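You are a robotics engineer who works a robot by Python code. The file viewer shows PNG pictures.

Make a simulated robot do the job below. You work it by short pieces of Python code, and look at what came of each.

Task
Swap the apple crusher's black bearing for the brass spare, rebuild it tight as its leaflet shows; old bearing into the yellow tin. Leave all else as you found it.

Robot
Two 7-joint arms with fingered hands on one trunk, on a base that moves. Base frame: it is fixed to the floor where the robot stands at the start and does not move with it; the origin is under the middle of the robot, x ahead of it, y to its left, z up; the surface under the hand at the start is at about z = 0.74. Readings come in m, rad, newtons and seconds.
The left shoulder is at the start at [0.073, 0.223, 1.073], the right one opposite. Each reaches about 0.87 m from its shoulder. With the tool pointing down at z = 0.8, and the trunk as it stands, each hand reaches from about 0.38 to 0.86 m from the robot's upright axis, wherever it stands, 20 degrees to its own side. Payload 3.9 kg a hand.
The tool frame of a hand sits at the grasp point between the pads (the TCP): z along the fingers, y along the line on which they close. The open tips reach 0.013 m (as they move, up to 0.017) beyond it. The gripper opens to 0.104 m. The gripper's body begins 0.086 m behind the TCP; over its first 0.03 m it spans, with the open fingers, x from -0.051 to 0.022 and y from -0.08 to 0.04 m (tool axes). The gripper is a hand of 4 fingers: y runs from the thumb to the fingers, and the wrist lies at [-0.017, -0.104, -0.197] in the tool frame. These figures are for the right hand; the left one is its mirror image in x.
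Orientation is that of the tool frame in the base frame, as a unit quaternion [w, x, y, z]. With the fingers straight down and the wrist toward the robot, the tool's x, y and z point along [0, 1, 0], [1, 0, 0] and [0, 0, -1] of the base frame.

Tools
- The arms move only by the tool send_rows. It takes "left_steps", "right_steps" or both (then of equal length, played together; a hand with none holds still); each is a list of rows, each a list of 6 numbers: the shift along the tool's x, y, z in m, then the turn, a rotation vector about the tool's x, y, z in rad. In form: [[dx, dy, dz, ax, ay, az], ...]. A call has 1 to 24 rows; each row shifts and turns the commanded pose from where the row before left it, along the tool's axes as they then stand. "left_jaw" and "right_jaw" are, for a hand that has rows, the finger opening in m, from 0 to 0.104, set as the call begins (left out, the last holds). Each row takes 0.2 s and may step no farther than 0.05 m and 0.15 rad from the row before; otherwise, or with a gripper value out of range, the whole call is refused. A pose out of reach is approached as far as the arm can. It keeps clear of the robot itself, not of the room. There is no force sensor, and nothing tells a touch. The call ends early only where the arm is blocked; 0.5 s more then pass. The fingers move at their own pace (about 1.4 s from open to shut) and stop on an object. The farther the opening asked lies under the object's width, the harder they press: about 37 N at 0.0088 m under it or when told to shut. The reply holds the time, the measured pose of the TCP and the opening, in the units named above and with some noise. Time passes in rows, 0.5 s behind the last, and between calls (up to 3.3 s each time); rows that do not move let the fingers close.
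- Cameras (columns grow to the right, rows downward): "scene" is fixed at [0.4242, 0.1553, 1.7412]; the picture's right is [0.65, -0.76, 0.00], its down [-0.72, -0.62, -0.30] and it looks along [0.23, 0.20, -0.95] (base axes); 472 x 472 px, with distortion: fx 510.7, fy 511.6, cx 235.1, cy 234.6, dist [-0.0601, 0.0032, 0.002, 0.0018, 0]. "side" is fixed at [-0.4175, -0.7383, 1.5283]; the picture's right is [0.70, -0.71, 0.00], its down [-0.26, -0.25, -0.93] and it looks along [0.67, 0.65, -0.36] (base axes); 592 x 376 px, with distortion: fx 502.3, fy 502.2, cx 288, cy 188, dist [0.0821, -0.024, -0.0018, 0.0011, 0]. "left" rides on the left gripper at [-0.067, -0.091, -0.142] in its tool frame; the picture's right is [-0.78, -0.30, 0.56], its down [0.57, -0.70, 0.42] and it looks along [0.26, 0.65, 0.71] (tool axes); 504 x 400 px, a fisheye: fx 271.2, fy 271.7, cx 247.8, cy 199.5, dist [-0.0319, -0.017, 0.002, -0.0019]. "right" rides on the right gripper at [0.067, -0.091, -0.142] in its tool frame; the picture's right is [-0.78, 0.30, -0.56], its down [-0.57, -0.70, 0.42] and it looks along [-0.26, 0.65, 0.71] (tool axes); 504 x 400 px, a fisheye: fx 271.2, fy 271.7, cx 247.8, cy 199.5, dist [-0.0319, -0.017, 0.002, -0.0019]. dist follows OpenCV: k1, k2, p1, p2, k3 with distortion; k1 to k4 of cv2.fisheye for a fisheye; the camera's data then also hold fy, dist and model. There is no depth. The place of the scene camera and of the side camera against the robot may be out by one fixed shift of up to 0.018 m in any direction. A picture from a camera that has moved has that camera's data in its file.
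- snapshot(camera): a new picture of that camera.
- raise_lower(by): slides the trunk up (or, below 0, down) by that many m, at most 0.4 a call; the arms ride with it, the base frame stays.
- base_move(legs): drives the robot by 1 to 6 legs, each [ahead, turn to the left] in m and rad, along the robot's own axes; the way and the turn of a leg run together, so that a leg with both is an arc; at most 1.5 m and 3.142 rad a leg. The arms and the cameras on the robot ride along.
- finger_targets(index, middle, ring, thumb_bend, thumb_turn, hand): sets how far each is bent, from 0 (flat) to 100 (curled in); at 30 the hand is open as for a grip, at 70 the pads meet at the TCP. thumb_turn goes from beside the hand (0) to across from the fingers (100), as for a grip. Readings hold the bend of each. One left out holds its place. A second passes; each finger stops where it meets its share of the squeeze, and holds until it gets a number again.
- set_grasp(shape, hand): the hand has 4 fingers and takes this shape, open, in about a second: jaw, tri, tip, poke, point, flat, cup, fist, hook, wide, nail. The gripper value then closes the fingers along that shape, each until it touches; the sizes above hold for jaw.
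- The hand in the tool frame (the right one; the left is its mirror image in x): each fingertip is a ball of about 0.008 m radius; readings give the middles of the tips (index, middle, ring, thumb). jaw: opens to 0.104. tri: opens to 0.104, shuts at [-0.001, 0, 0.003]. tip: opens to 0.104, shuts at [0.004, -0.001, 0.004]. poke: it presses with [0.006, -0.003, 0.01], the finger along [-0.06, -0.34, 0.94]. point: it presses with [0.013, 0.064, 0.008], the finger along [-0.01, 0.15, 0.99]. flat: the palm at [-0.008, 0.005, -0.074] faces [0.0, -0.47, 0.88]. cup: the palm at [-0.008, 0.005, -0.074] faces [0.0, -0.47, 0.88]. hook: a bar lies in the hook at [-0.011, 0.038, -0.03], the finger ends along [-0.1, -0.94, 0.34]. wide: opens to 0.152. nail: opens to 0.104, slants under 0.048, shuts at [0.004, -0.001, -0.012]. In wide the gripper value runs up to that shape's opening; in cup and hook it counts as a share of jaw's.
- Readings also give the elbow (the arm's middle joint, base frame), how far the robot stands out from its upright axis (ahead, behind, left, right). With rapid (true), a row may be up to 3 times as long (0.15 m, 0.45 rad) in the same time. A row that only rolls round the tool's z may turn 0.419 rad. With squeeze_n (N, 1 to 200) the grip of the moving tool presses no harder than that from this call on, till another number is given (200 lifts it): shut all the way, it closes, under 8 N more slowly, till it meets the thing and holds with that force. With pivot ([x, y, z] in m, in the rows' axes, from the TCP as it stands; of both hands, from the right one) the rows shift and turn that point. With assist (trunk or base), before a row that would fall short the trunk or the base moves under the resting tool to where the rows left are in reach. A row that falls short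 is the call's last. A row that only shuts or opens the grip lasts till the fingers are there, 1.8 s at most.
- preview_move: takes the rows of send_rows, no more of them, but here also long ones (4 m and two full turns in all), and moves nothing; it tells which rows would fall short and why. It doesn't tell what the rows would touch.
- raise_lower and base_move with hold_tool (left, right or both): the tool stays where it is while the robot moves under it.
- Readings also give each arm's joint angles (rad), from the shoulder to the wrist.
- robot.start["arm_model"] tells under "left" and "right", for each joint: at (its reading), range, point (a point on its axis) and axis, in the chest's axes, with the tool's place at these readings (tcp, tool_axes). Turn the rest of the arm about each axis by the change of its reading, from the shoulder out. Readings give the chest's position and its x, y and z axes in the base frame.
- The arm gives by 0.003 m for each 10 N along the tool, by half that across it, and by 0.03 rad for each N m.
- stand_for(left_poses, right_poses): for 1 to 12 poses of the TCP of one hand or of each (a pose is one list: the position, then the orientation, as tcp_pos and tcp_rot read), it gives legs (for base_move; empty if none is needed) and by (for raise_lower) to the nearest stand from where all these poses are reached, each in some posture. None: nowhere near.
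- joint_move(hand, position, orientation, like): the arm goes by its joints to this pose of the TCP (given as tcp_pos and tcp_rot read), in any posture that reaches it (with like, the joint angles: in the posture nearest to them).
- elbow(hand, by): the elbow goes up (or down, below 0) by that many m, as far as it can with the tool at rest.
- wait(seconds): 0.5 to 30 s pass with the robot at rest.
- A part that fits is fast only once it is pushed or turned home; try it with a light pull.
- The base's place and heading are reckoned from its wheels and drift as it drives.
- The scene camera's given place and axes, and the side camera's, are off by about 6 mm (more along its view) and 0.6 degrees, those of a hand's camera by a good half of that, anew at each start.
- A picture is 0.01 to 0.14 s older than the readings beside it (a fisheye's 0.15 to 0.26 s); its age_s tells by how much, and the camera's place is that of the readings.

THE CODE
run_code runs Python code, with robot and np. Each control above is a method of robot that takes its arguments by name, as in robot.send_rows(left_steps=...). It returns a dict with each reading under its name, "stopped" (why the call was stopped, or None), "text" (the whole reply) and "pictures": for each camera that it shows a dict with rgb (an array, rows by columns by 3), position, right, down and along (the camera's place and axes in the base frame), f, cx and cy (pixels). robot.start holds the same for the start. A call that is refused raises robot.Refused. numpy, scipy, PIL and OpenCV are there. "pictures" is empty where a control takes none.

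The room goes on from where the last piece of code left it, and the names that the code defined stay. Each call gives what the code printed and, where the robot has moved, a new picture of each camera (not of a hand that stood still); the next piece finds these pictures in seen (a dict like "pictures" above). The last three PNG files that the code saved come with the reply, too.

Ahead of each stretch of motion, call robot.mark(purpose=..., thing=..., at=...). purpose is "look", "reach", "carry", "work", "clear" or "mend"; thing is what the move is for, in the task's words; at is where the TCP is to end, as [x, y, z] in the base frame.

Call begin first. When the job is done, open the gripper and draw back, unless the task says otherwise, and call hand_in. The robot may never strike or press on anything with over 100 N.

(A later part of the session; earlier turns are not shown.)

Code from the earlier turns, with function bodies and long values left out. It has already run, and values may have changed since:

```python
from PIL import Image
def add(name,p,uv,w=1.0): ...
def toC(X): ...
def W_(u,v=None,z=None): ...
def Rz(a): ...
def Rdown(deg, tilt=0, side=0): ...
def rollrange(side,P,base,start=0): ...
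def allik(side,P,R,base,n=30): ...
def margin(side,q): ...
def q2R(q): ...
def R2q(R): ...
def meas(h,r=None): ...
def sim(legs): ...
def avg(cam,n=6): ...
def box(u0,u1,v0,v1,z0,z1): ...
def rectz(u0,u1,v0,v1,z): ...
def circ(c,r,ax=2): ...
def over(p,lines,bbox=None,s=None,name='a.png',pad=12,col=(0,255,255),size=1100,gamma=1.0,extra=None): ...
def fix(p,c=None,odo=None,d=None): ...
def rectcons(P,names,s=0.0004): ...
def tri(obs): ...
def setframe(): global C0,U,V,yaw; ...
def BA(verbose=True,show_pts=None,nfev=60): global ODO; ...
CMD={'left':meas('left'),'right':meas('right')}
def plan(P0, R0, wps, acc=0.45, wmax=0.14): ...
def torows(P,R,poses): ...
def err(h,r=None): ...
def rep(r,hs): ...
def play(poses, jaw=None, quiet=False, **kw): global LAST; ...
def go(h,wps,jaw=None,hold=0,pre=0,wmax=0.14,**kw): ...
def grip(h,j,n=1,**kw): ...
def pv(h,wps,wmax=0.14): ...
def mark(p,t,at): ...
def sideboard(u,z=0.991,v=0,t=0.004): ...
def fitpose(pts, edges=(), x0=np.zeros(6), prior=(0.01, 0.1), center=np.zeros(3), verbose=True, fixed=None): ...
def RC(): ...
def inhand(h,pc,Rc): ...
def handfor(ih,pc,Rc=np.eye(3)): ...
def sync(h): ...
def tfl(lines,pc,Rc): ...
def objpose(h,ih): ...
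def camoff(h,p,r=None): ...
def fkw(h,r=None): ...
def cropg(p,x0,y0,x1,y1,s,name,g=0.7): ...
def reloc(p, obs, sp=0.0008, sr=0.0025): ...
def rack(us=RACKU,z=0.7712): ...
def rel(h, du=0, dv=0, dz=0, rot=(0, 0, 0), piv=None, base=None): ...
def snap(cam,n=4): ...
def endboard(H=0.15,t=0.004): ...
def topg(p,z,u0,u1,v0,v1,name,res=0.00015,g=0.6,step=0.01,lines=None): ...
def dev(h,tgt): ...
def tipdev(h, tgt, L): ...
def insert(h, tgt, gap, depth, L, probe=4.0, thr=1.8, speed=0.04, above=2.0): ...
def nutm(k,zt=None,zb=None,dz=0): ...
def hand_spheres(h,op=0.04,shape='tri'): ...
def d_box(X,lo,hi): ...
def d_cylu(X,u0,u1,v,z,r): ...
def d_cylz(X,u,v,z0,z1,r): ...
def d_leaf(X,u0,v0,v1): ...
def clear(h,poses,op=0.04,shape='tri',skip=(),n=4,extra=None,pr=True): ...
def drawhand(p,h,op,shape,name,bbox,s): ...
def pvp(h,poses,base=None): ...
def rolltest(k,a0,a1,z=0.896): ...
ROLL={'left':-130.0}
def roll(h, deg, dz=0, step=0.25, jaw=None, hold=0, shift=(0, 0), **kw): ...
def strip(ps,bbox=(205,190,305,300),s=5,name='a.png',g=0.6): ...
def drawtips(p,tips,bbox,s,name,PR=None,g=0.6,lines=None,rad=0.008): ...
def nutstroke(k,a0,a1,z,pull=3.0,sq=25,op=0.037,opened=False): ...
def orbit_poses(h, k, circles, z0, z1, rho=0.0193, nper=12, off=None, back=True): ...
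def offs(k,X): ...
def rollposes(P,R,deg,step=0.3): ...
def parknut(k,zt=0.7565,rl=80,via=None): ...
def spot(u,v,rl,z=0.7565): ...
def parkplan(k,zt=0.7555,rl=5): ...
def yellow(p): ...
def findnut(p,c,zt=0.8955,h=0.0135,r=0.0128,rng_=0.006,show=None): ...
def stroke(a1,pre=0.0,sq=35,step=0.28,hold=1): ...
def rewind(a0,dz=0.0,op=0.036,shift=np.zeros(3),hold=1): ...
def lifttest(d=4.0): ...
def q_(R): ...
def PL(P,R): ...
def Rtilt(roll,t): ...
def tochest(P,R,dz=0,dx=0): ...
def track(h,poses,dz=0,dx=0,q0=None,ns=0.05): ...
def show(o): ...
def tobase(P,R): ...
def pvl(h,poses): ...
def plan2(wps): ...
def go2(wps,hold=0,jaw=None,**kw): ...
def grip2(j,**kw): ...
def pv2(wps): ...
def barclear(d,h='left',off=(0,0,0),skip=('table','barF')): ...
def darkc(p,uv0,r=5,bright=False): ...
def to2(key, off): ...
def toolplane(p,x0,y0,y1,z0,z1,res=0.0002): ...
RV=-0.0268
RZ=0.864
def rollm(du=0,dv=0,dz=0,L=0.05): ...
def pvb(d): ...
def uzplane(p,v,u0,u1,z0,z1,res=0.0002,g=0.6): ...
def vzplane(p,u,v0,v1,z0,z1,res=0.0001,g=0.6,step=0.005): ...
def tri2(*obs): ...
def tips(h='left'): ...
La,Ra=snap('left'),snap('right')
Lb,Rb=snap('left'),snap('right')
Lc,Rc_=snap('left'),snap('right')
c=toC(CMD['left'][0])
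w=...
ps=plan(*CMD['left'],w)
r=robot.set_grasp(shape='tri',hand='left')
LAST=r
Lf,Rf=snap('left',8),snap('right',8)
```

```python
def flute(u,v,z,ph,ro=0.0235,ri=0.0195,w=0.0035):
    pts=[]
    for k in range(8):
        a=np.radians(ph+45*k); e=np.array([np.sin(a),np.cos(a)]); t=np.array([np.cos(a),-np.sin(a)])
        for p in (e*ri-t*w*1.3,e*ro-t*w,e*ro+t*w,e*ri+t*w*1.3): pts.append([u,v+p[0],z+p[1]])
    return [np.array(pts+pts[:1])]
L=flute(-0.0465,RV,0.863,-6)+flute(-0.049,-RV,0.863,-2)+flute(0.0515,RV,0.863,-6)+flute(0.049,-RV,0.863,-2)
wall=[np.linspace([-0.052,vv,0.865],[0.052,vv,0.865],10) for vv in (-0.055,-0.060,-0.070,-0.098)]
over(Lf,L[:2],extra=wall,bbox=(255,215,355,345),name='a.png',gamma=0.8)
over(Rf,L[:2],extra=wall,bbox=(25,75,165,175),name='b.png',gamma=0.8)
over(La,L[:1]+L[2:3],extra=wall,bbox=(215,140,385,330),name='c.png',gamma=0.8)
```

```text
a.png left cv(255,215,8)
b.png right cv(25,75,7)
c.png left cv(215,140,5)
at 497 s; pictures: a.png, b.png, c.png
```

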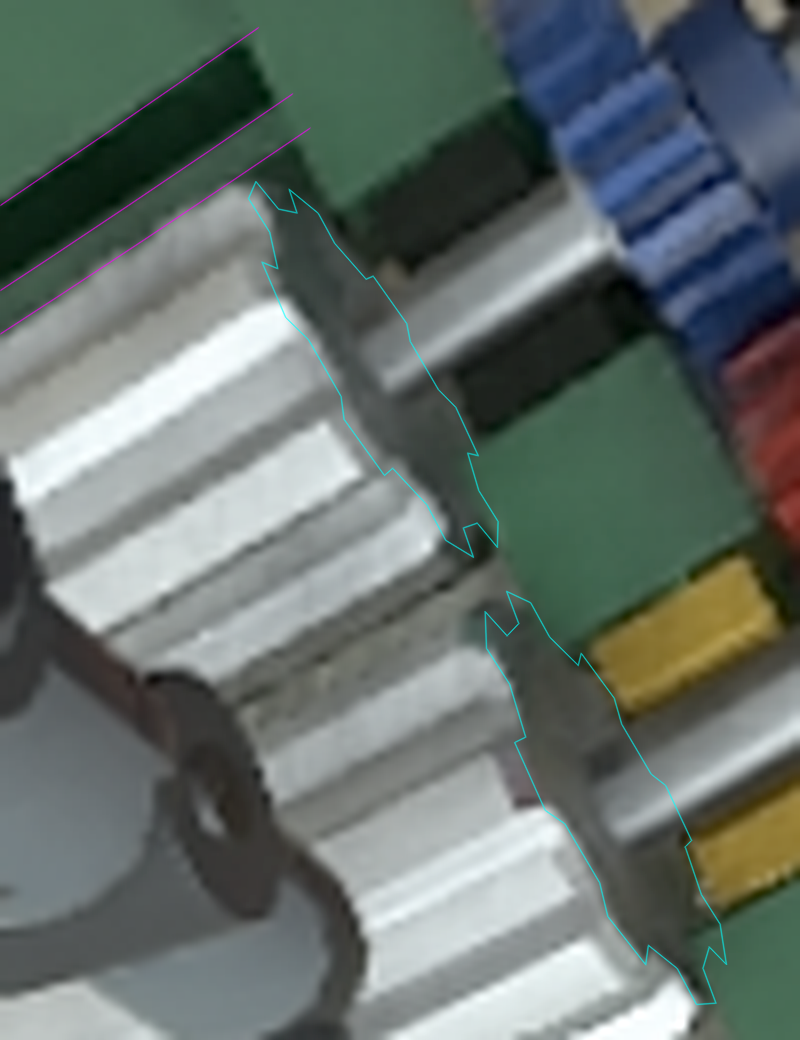

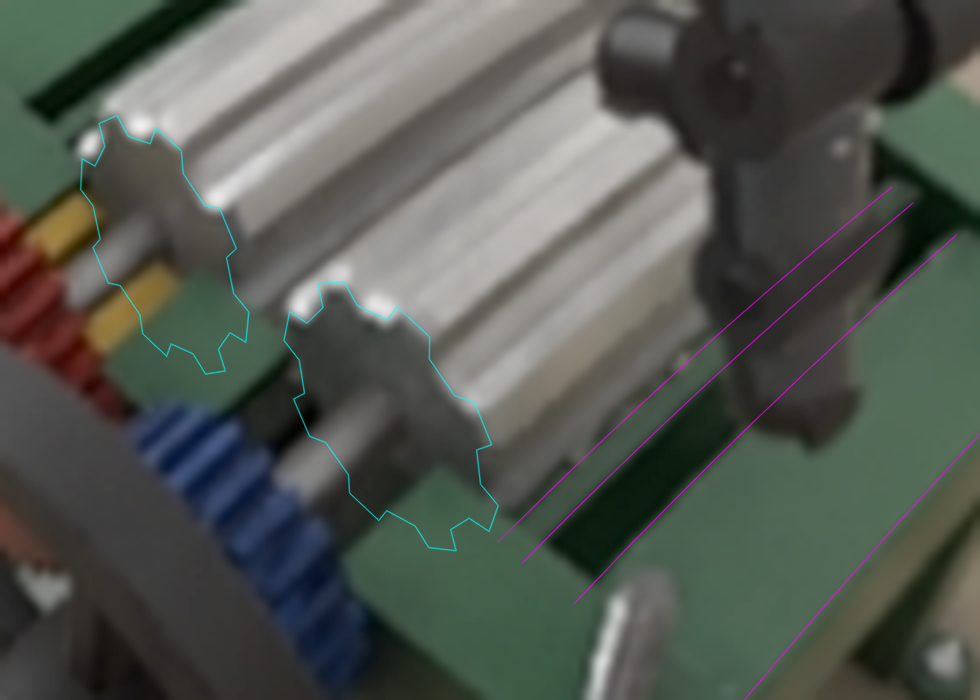

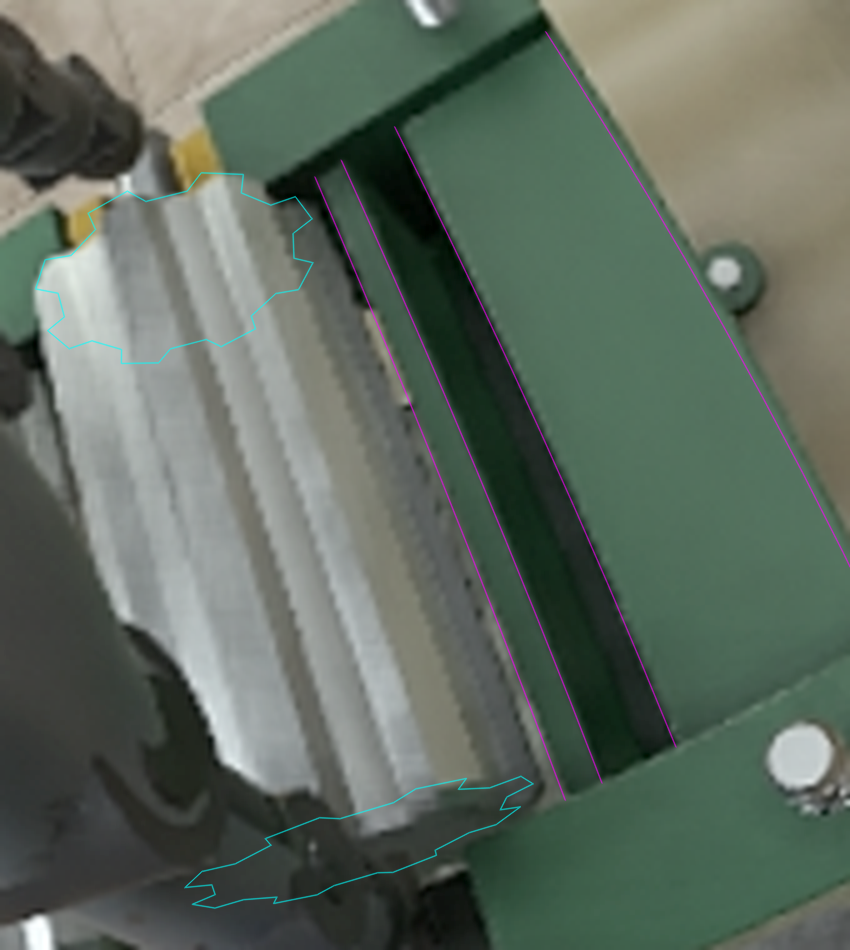

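```python
def tips3(h='left'):
    P,R=meas(h); t=LAST[h+'_fingertips']; print('err',err(h)[0].round(1),'open',LAST[h+'_opening'],LAST[h+'_bend'],[(toC(P+R@np.array(t[i]))*1000).round(1) for i in (0,1,3)])
go('left',[(W_(-0.0350,-0.0285,0.8925),Rdown(-90),0.04)],jaw=0.042,pre=1,hold=2); tips3()
Lg,Rg_=snap('left',6),snap('right',6)
over(Lg,L[:2],bbox=(205,195,345,335),name='a.png',gamma=0.7)
over(Rg_,L[:2],bbox=(25,60,165,175),name='b.png',gamma=0.7)
```

```text
left t=500.1 C=[-33.6 -28.1 891.1] roll=-90.2 err mm=[ 1.4  0.4 -1.4] deg=[ 0.1 -0.1 -0.2] open=0.0423 q=[ 1.52  0.79 -2.3   1.48  0.02  0.54  1.05] 
err [ 1.4  0.4 -1.4] open 0.0423 [54.0, 54.0, 95.0, 54.0, 100.0] [array([-43.5, -57.4, 887. ]), array([-22.9, -56.9, 887.1]), array([-33.4,   1.9, 888.2])]
a.png left cv(205,195,7)
b.png right cv(25,60,7)
at 500 s; pictures: scene, left, side, a.png, b.png
```

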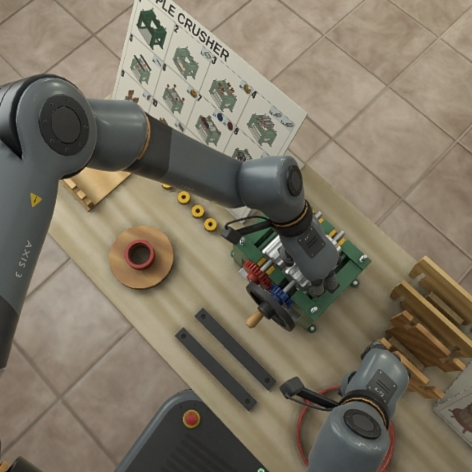

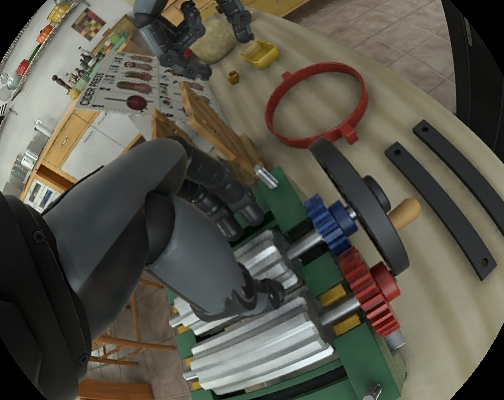

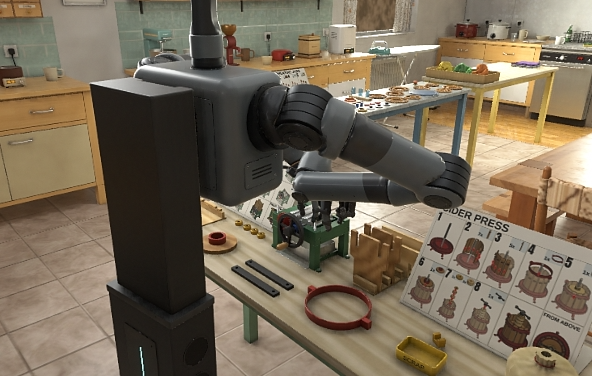

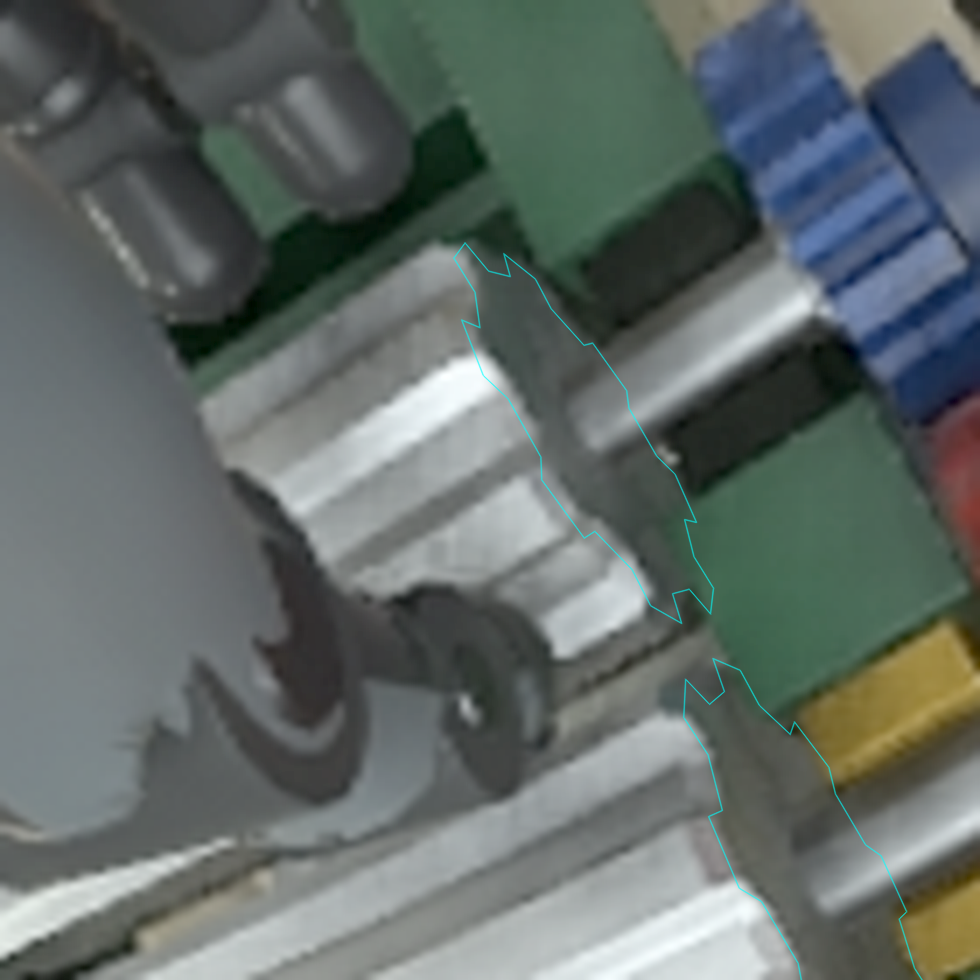

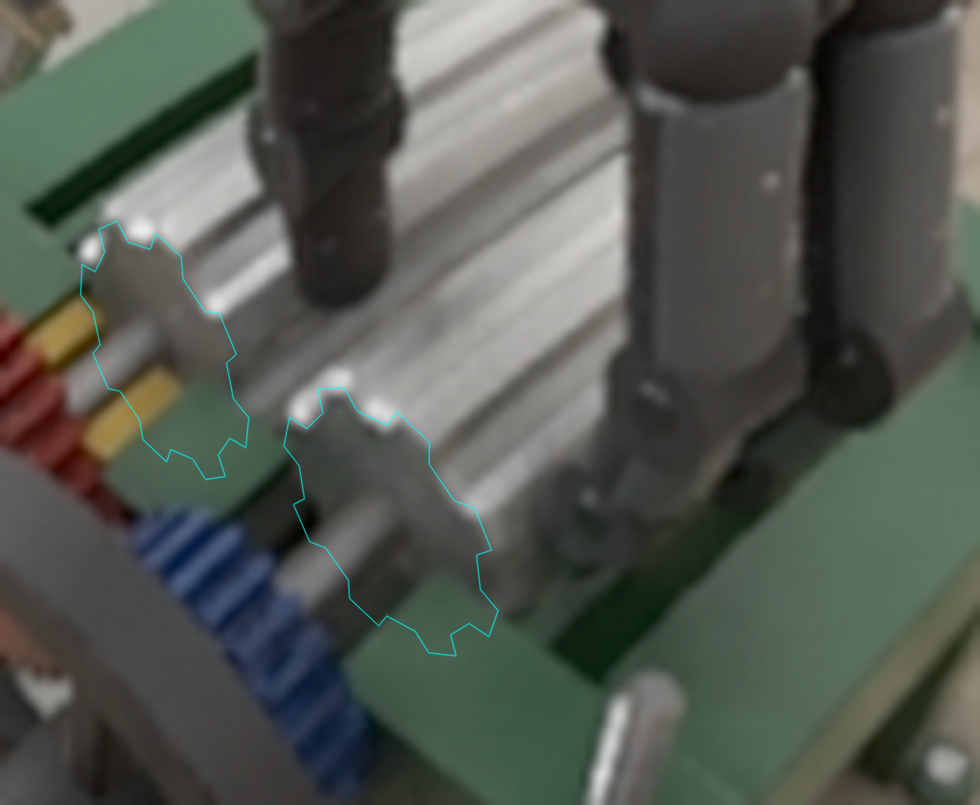

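```python
go('left',[(W_(-0.0352,-0.0313,0.8860),None,0.02,0.002),(W_(-0.0352,-0.0318,0.8788),None,0.012)],hold=1,quiet=True); tips3()
La,Ra=snap('left'),snap('right')
grip('left',0.0,squeeze_n=200,quiet=True); tips3()
go('left',[(*rel('left',dv=2.5),0.01)],hold=2,quiet=True); tips3()
Lb,Rb=snap('left'),snap('right')
strip([Ra,Rb],bbox=(0,40,170,240),s=5,name='a.png'); strip([La,Lb],bbox=(205,180,405,340),s=4,name='b.png')
```

```text
err [ 2.  -0.8  3.1] open 0.0433 [54.0, 54.0, 95.0, 52.0, 100.0] [array([-42.9, -61.9, 877.6]), array([-22.4, -61.3, 877.7]), array([-33.4,  -1.7, 879.4])]
err [ 1.8 -1.9  2.7] open 0.034 [59.0, 59.0, 96.0, 55.0, 100.0] [array([-42.2, -54.7, 876.9]), array([-22.3, -54.3, 877.2]), array([-33.4,  -1.8, 878.1])]
err [ 0.9 -2.4  2.4] open 0.0341 [58.0, 59.0, 96.0, 55.0, 100.0] [array([-43.2, -53.1, 877.6]), array([-23.1, -53.7, 877.3]), array([-34.4,  -0.7, 879.1])]
at 505 s; pictures: scene, left, side, a.png, b.png
```

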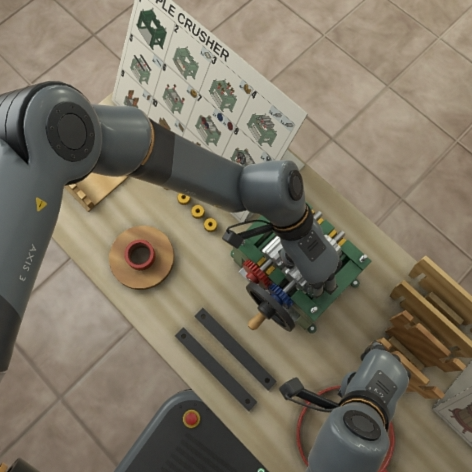

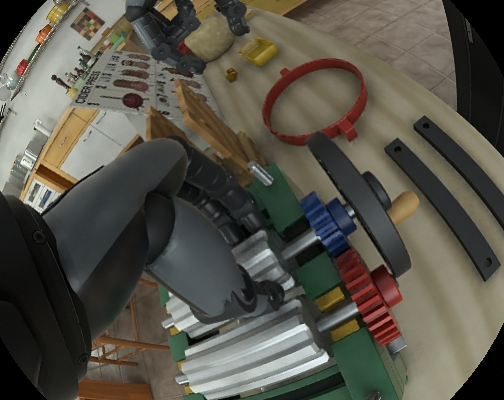

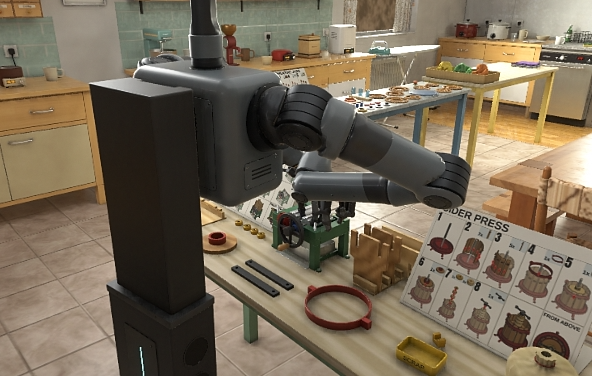

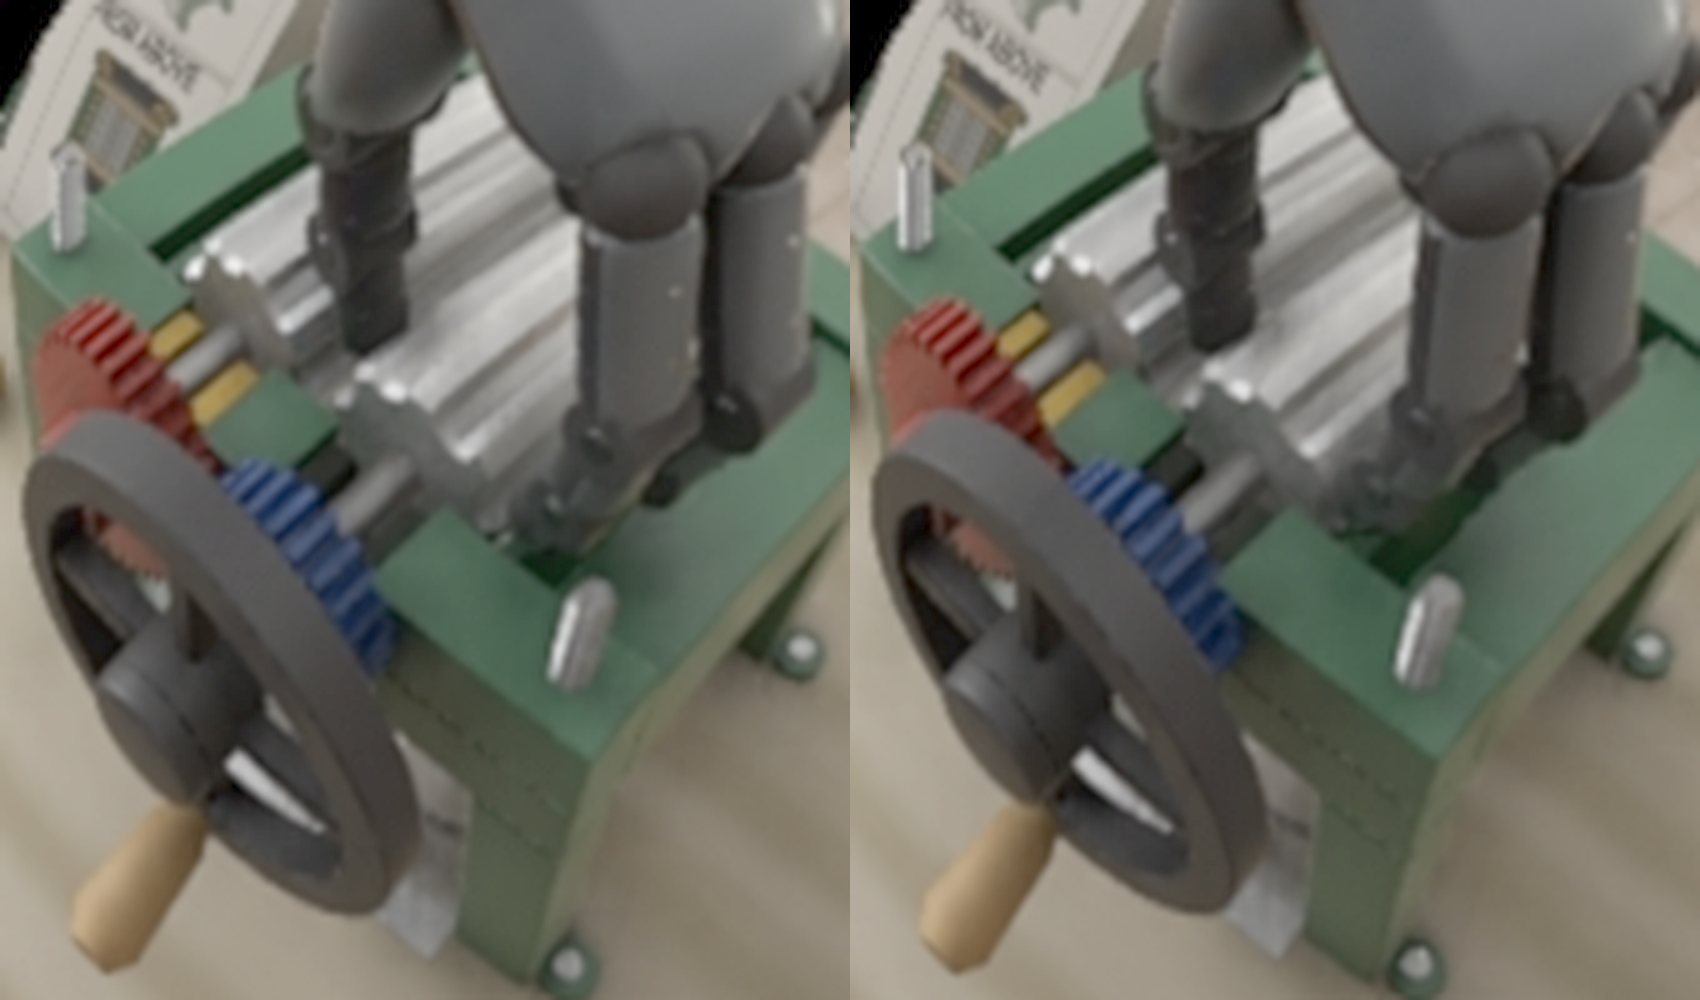

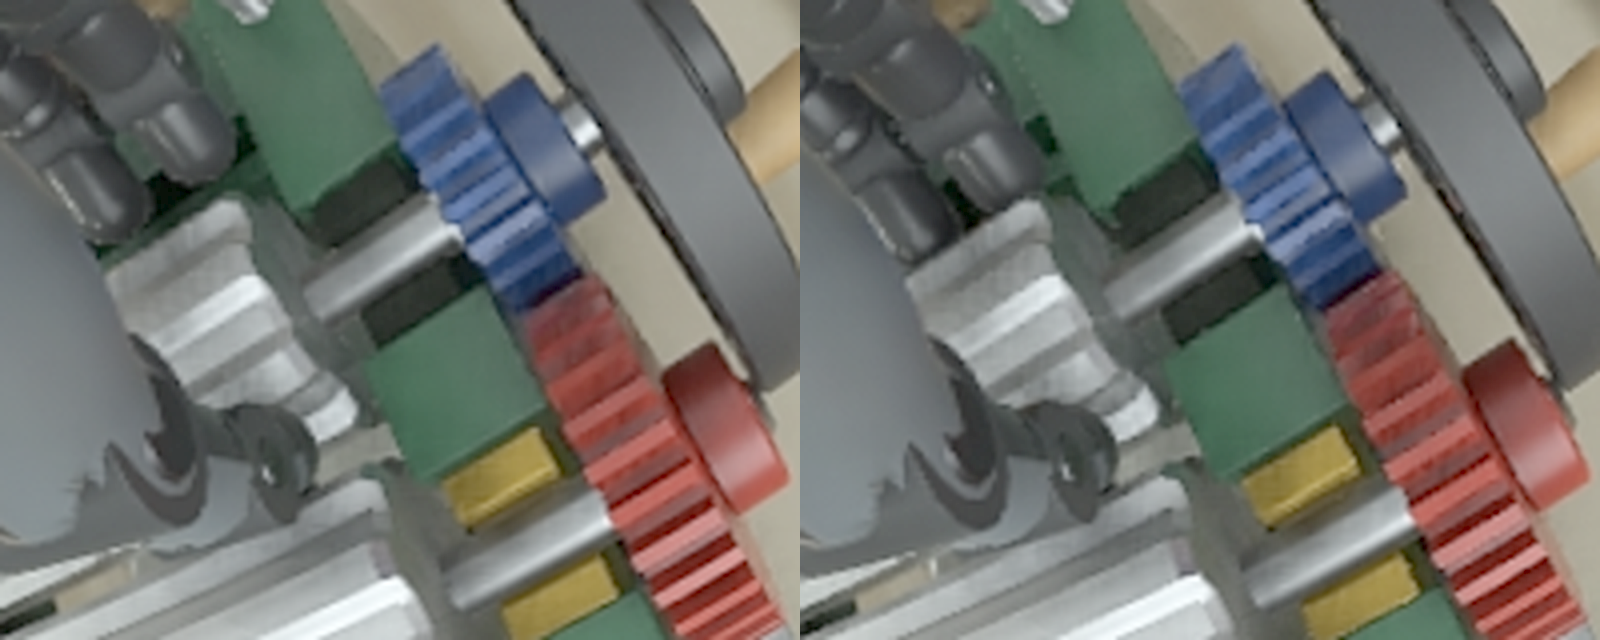

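```python
mark('mend','roller over the black bearing',W_(-0.0352,-0.041,0.898))
grip('left',0.042,quiet=True)
go('left',[(W_(-0.0352,-0.0305,0.8900),None,0.02,0.003),(W_(-0.0352,-0.0405,0.8995),None,0.03)],hold=2,quiet=True); tips3()
Lg,Rg_=snap('left',6),snap('right',6)
L=flute(-0.0465,RV,0.863,4)+flute(-0.049,-RV,0.863,-10)
over(Lg,L,bbox=(235,215,355,345),name='a.png',gamma=0.8)
over(Rg_,L,bbox=(25,70,135,170),name='b.png',gamma=0.8)
```

```text
err [-0.6 -1.2 -0.3] open 0.0432 [53.0, 54.0, 95.0, 52.0, 100.0] [array([-44.7, -71.1, 894.9]), array([-24.7, -70.5, 895. ]), array([-36. ,  -9.9, 896.4])]
a.png left cv(235,215,8)
b.png right cv(25,70,10)
at 508 s; pictures: scene, left, side, a.png, b.png
```

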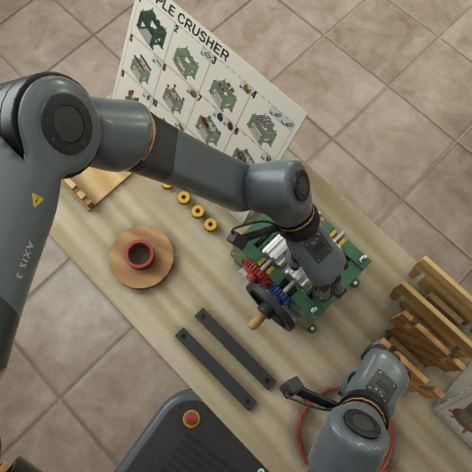

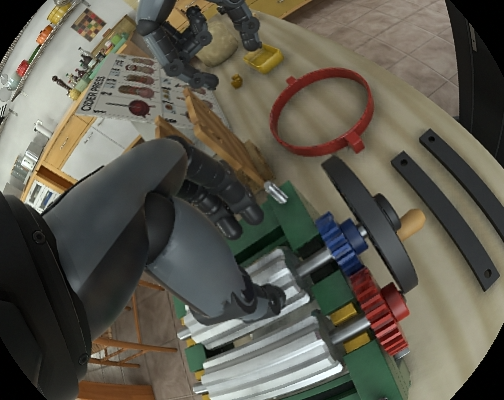

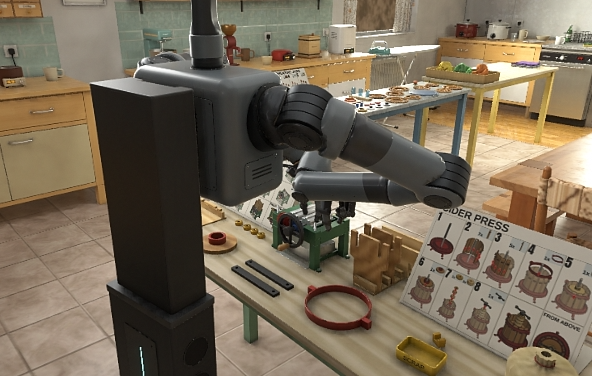

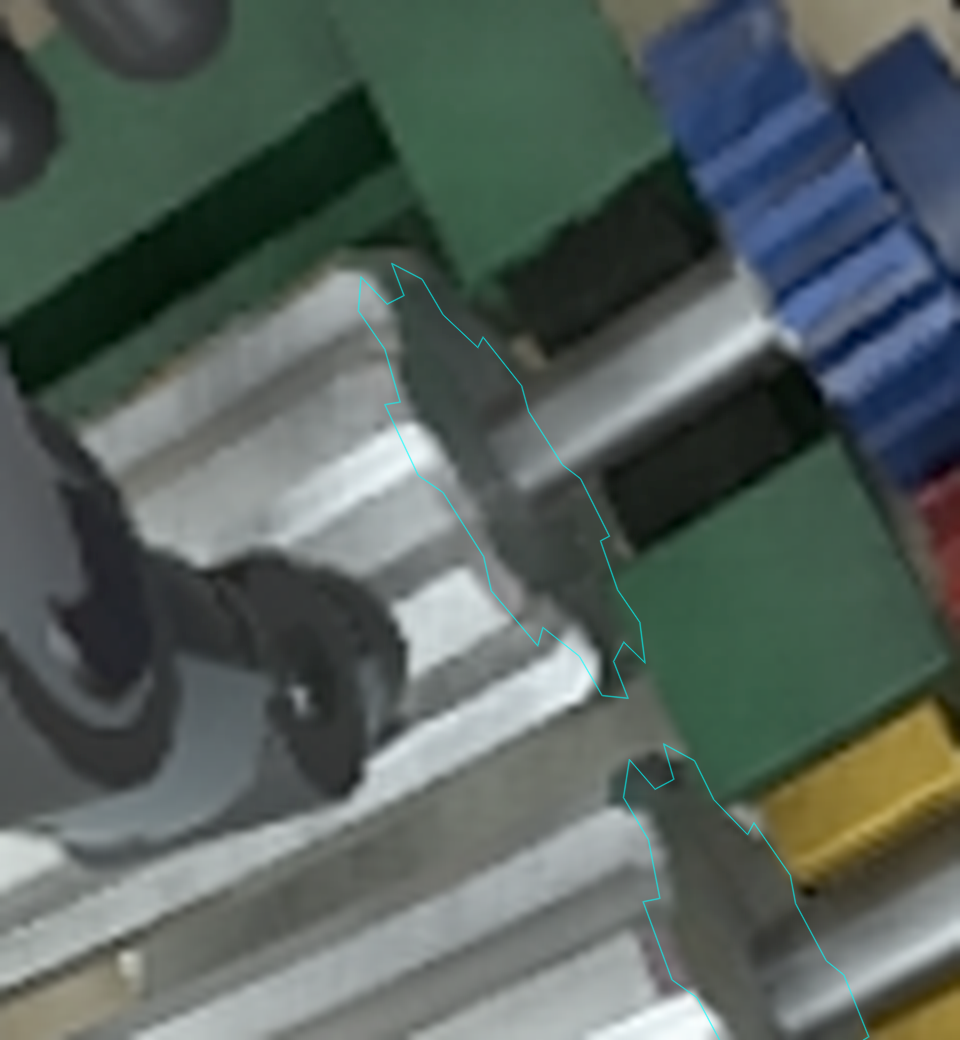

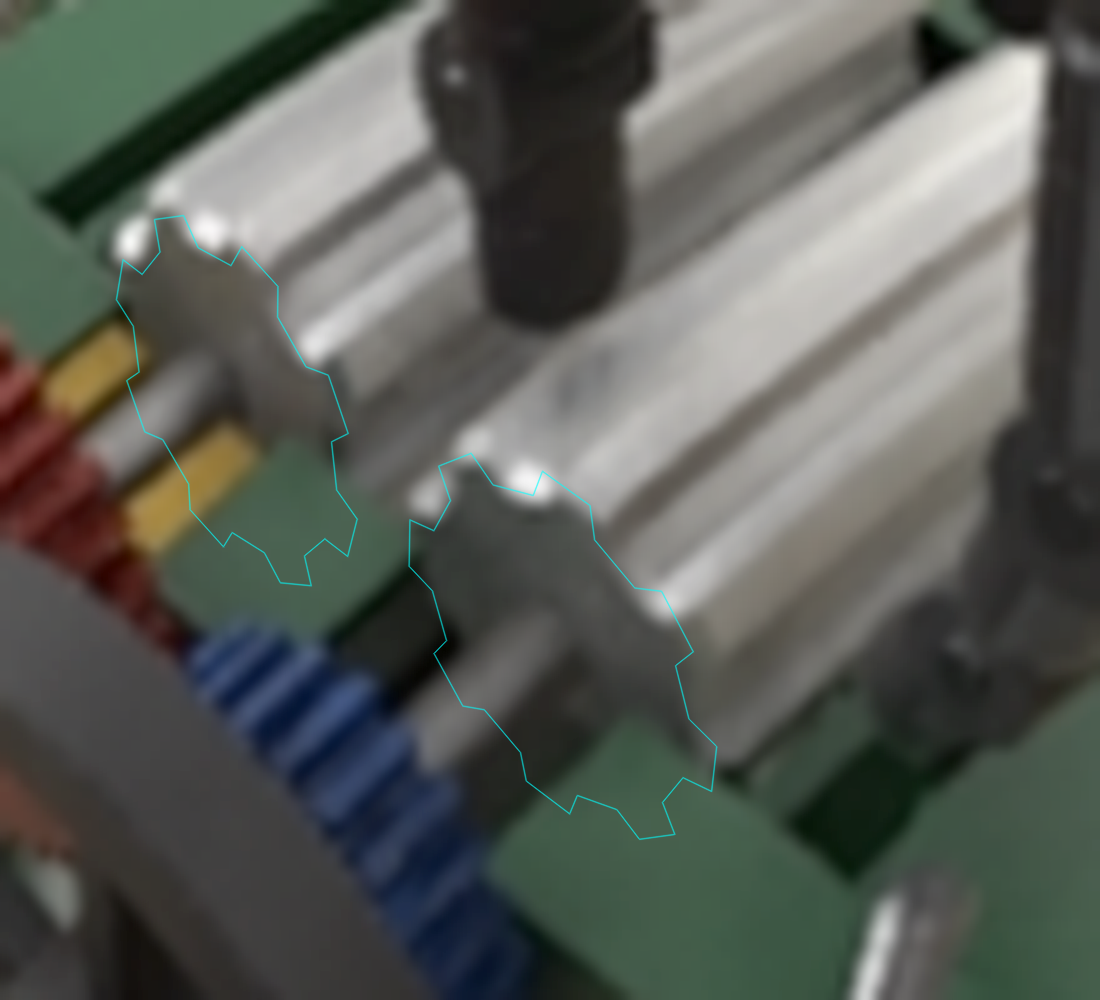

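```python
mark('reach','roller over the black bearing',W_(-0.035,-0.033,0.877))
w=[]
for a in (25,35,45,55,66):
    tv,tz=-0.0270+0.0273*np.sin(np.radians(a)),0.863+0.0273*np.cos(np.radians(a))
    w.append((W_(-0.0345,tv-0.0312,tz+0.0032),None,0.014,0.002))
go('left',w,hold=1,quiet=True); tips3()
Lg,Rg_=snap('left',6),snap('right',6)
L=flute(-0.0465,RV,0.863,-2)+flute(-0.049,-RV,0.863,7)
over(Lg,L,bbox=(215,195,345,335),name='a.png',gamma=0.8)
over(Rg_,L,bbox=(25,70,155,170),name='b.png',gamma=0.8)
```

```text
err [1.5 2.9 5.1] open 0.042 [53.0, 54.0, 95.0, 54.0, 100.0] [array([-41.7, -59.8, 877.7]), array([-21.7, -59.1, 877.9]), array([-33.1,  -0.4, 879.7])]
a.png left cv(215,195,7)
b.png right cv(25,70,8)
at 512 s; pictures: scene, left, side, a.png, b.png
```

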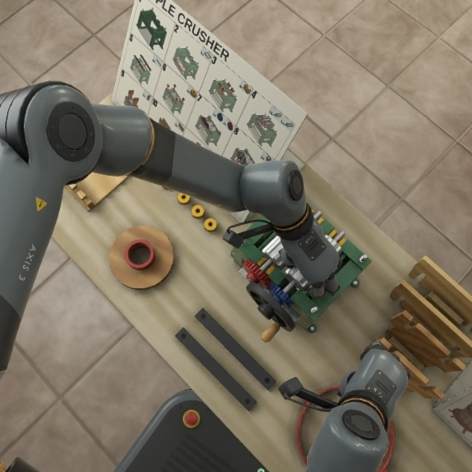

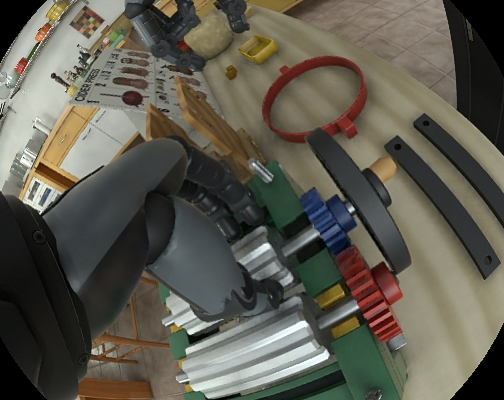

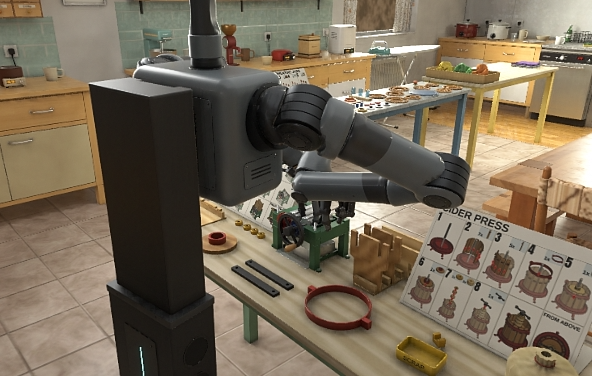

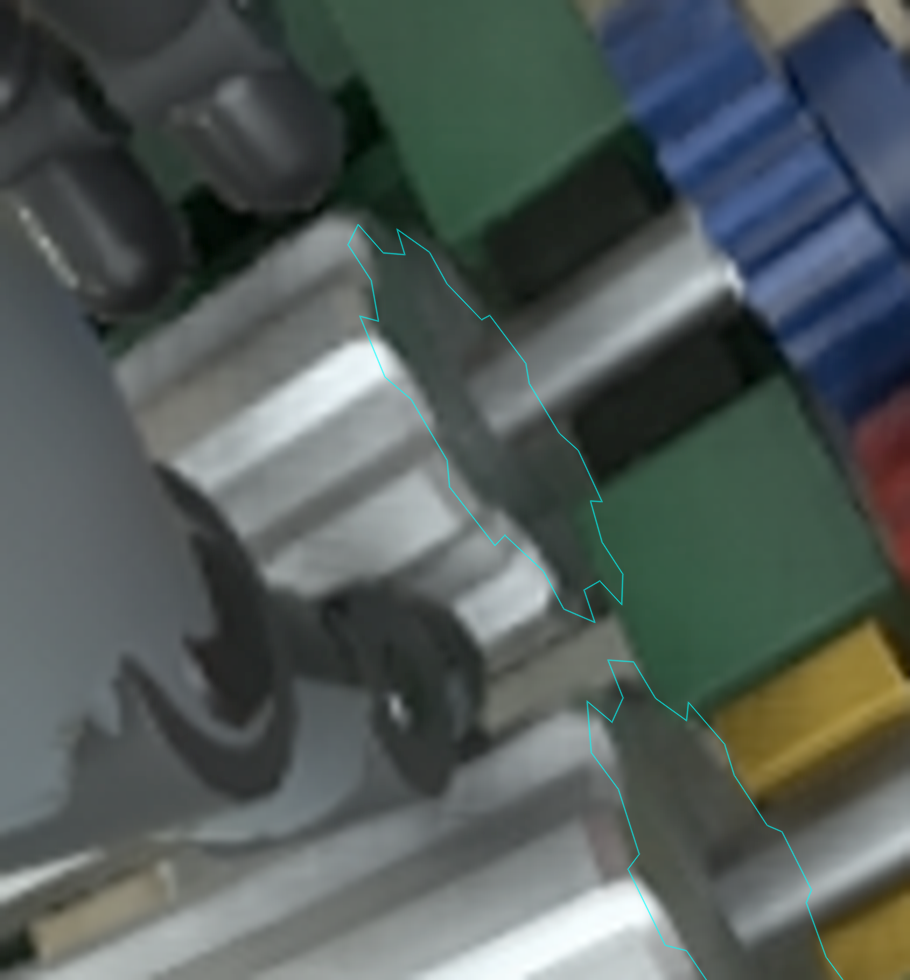

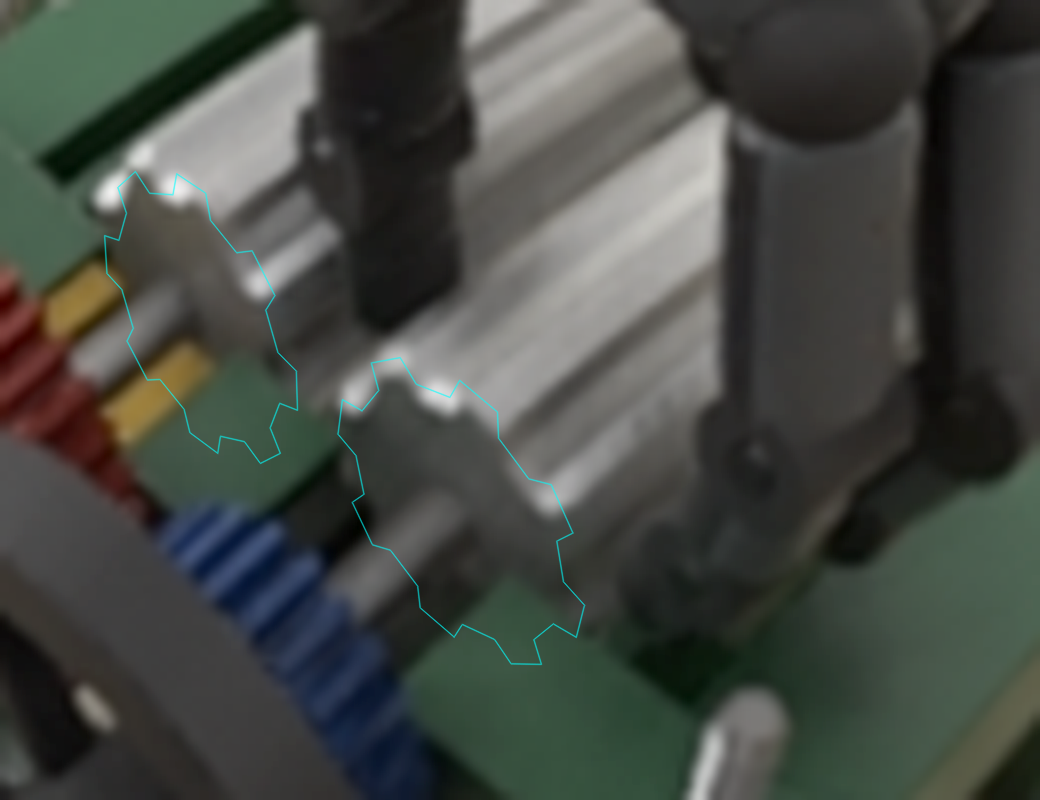

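```python
import inspect
pl=snap('left',3); pr_=snap('right',3); ps=snap('scene',3); pd=snap('side',3)
def big(p,s=2,g=0.7,bbox=None):
    im=Image.fromarray(p['rgb']); 
    if bbox: im=im.crop(bbox)
    im=np.array(im.resize((int(im.width*s),int(im.height*s)),Image.LANCZOS)); return (255*(im/255.)**g).astype(np.uint8)
Image.fromarray(big(pl,2.4)).save('a.png'); Image.fromarray(big(pr_,2.4)).save('b.png')
Image.fromarray(big(ps,2.2)).save('c.png')
tips3('left')
```

```text
err [1.5 2.9 5.1] open 0.042 [53.0, 54.0, 95.0, 54.0, 100.0] [array([-41.7, -59.8, 877.7]), array([-21.7, -59.1, 877.9]), array([-33.1,  -0.4, 879.7])]
at 516 s; pictures: a.png, b.png, c.png
```

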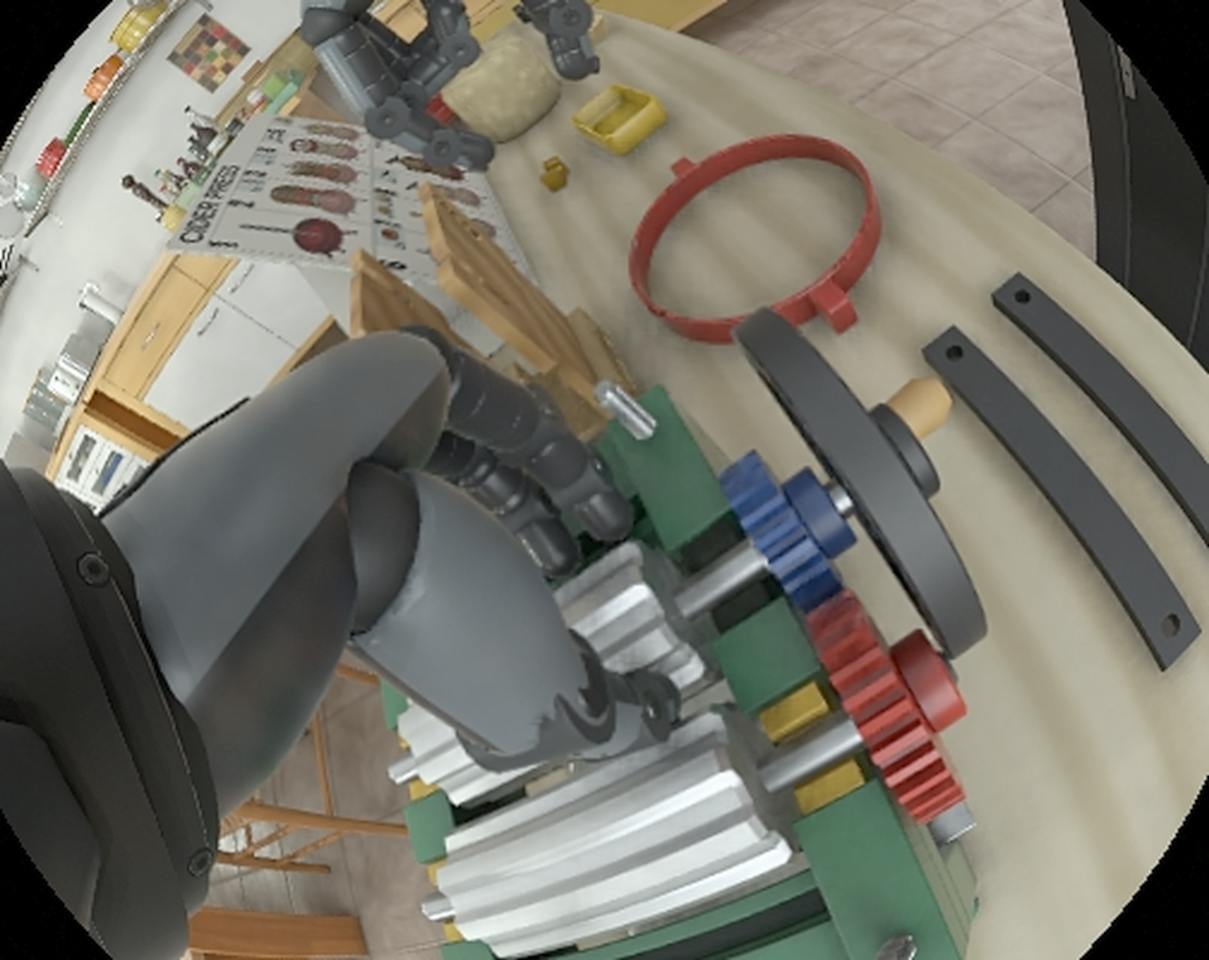

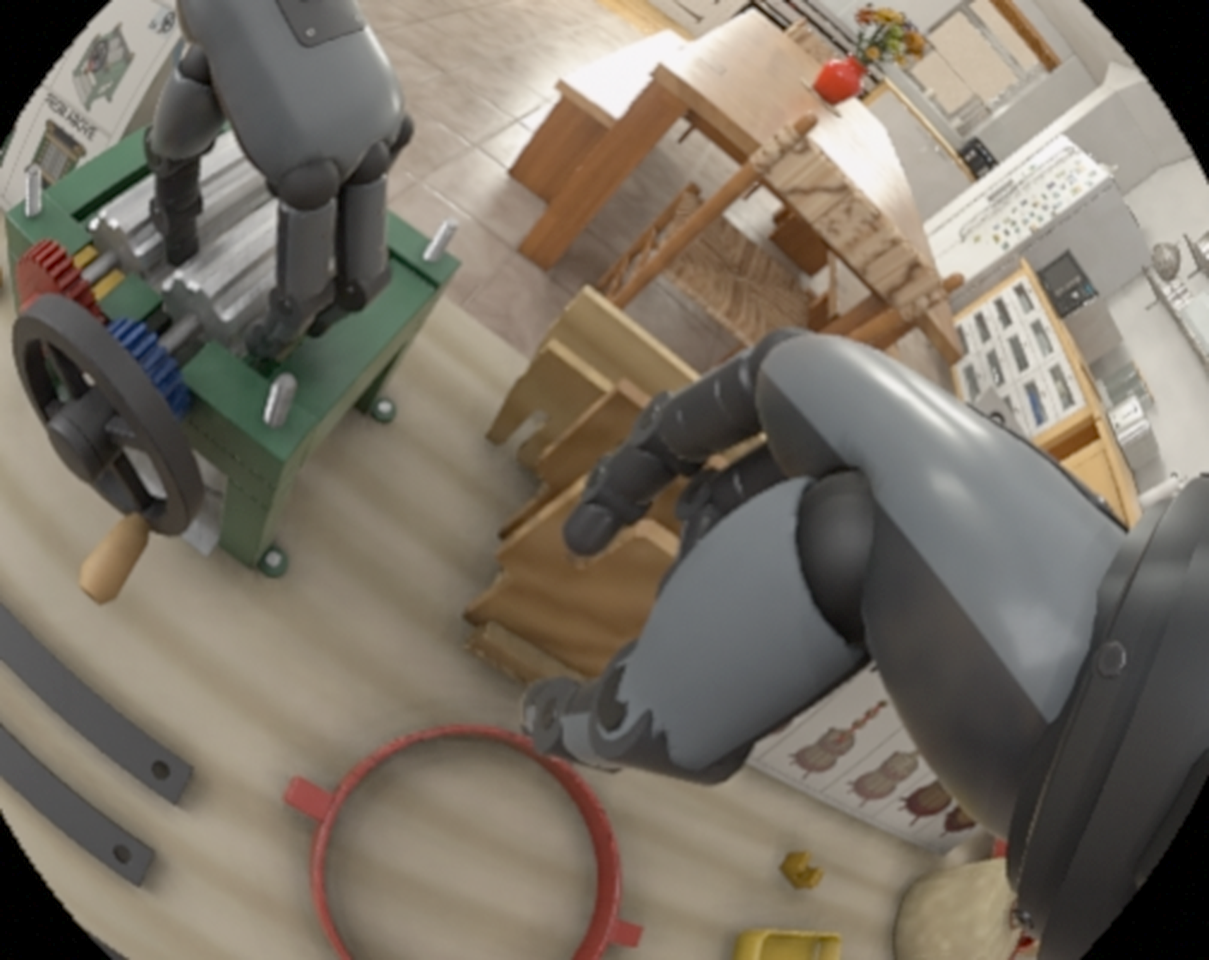

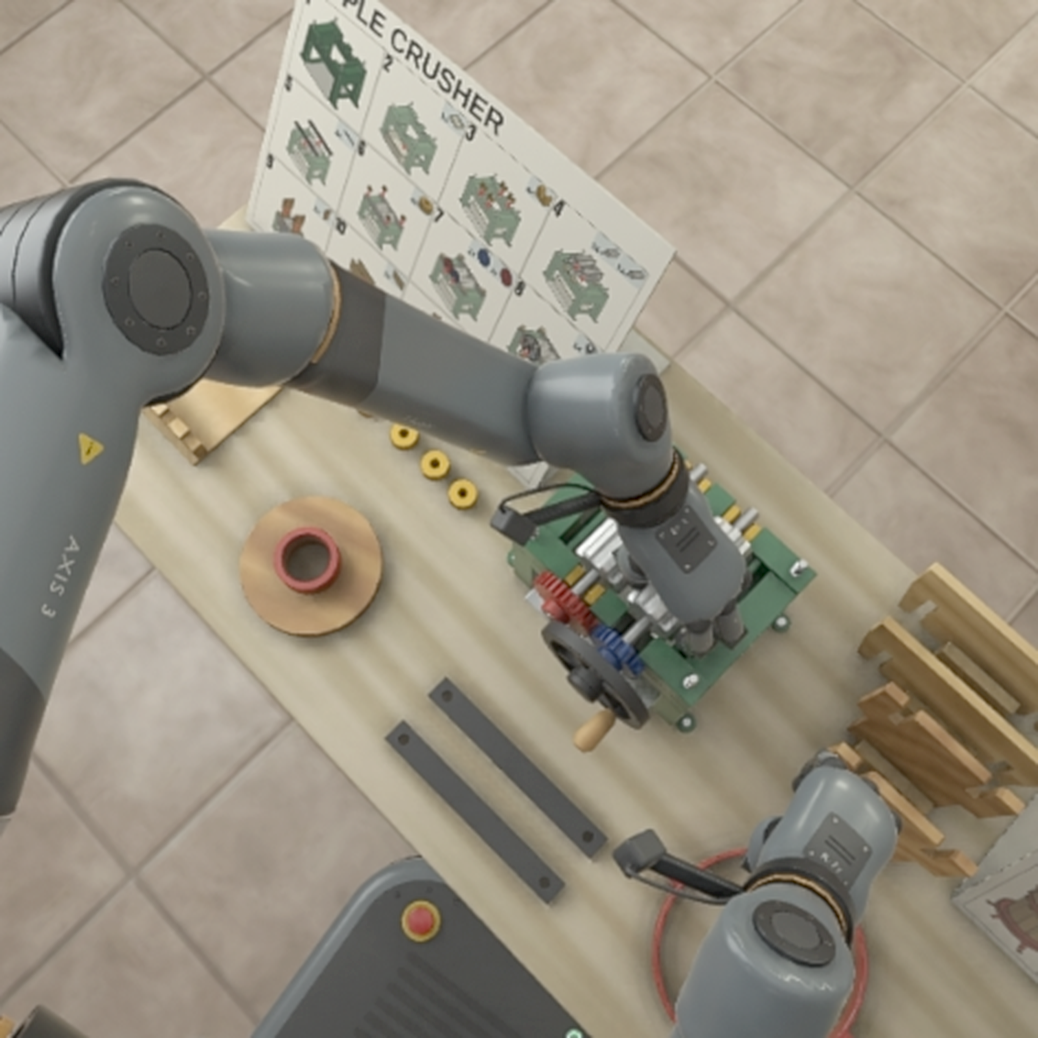

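```python
a=vzplane(pr_,-0.1145,-0.095,0.04,0.795,0.93,res=0.0002,step=0.01)
b=vzplane(pd,-0.1145,-0.095,0.04,0.795,0.93,res=0.0002,step=0.01)
Image.fromarray(np.hstack([a,b])).save('a.png')
print(RV,RZ)
wm=lambda u0,u1: circ([u0,-0.0268,0.863],0.055,0)+circ([u1,-0.0268,0.863],0.055,0)
_=over(pl,wm(-0.1025,-0.1145),name='b.png',gamma=0.6,pad=25)
_=over(pr_,wm(-0.1025,-0.1145),name='c.png',gamma=0.6,pad=25)
```

```text
-0.0268 0.864
b.png left cv(278,104,5)
c.png right cv(0,95,7)
at 516 s; pictures: a.png, b.png, c.png
```

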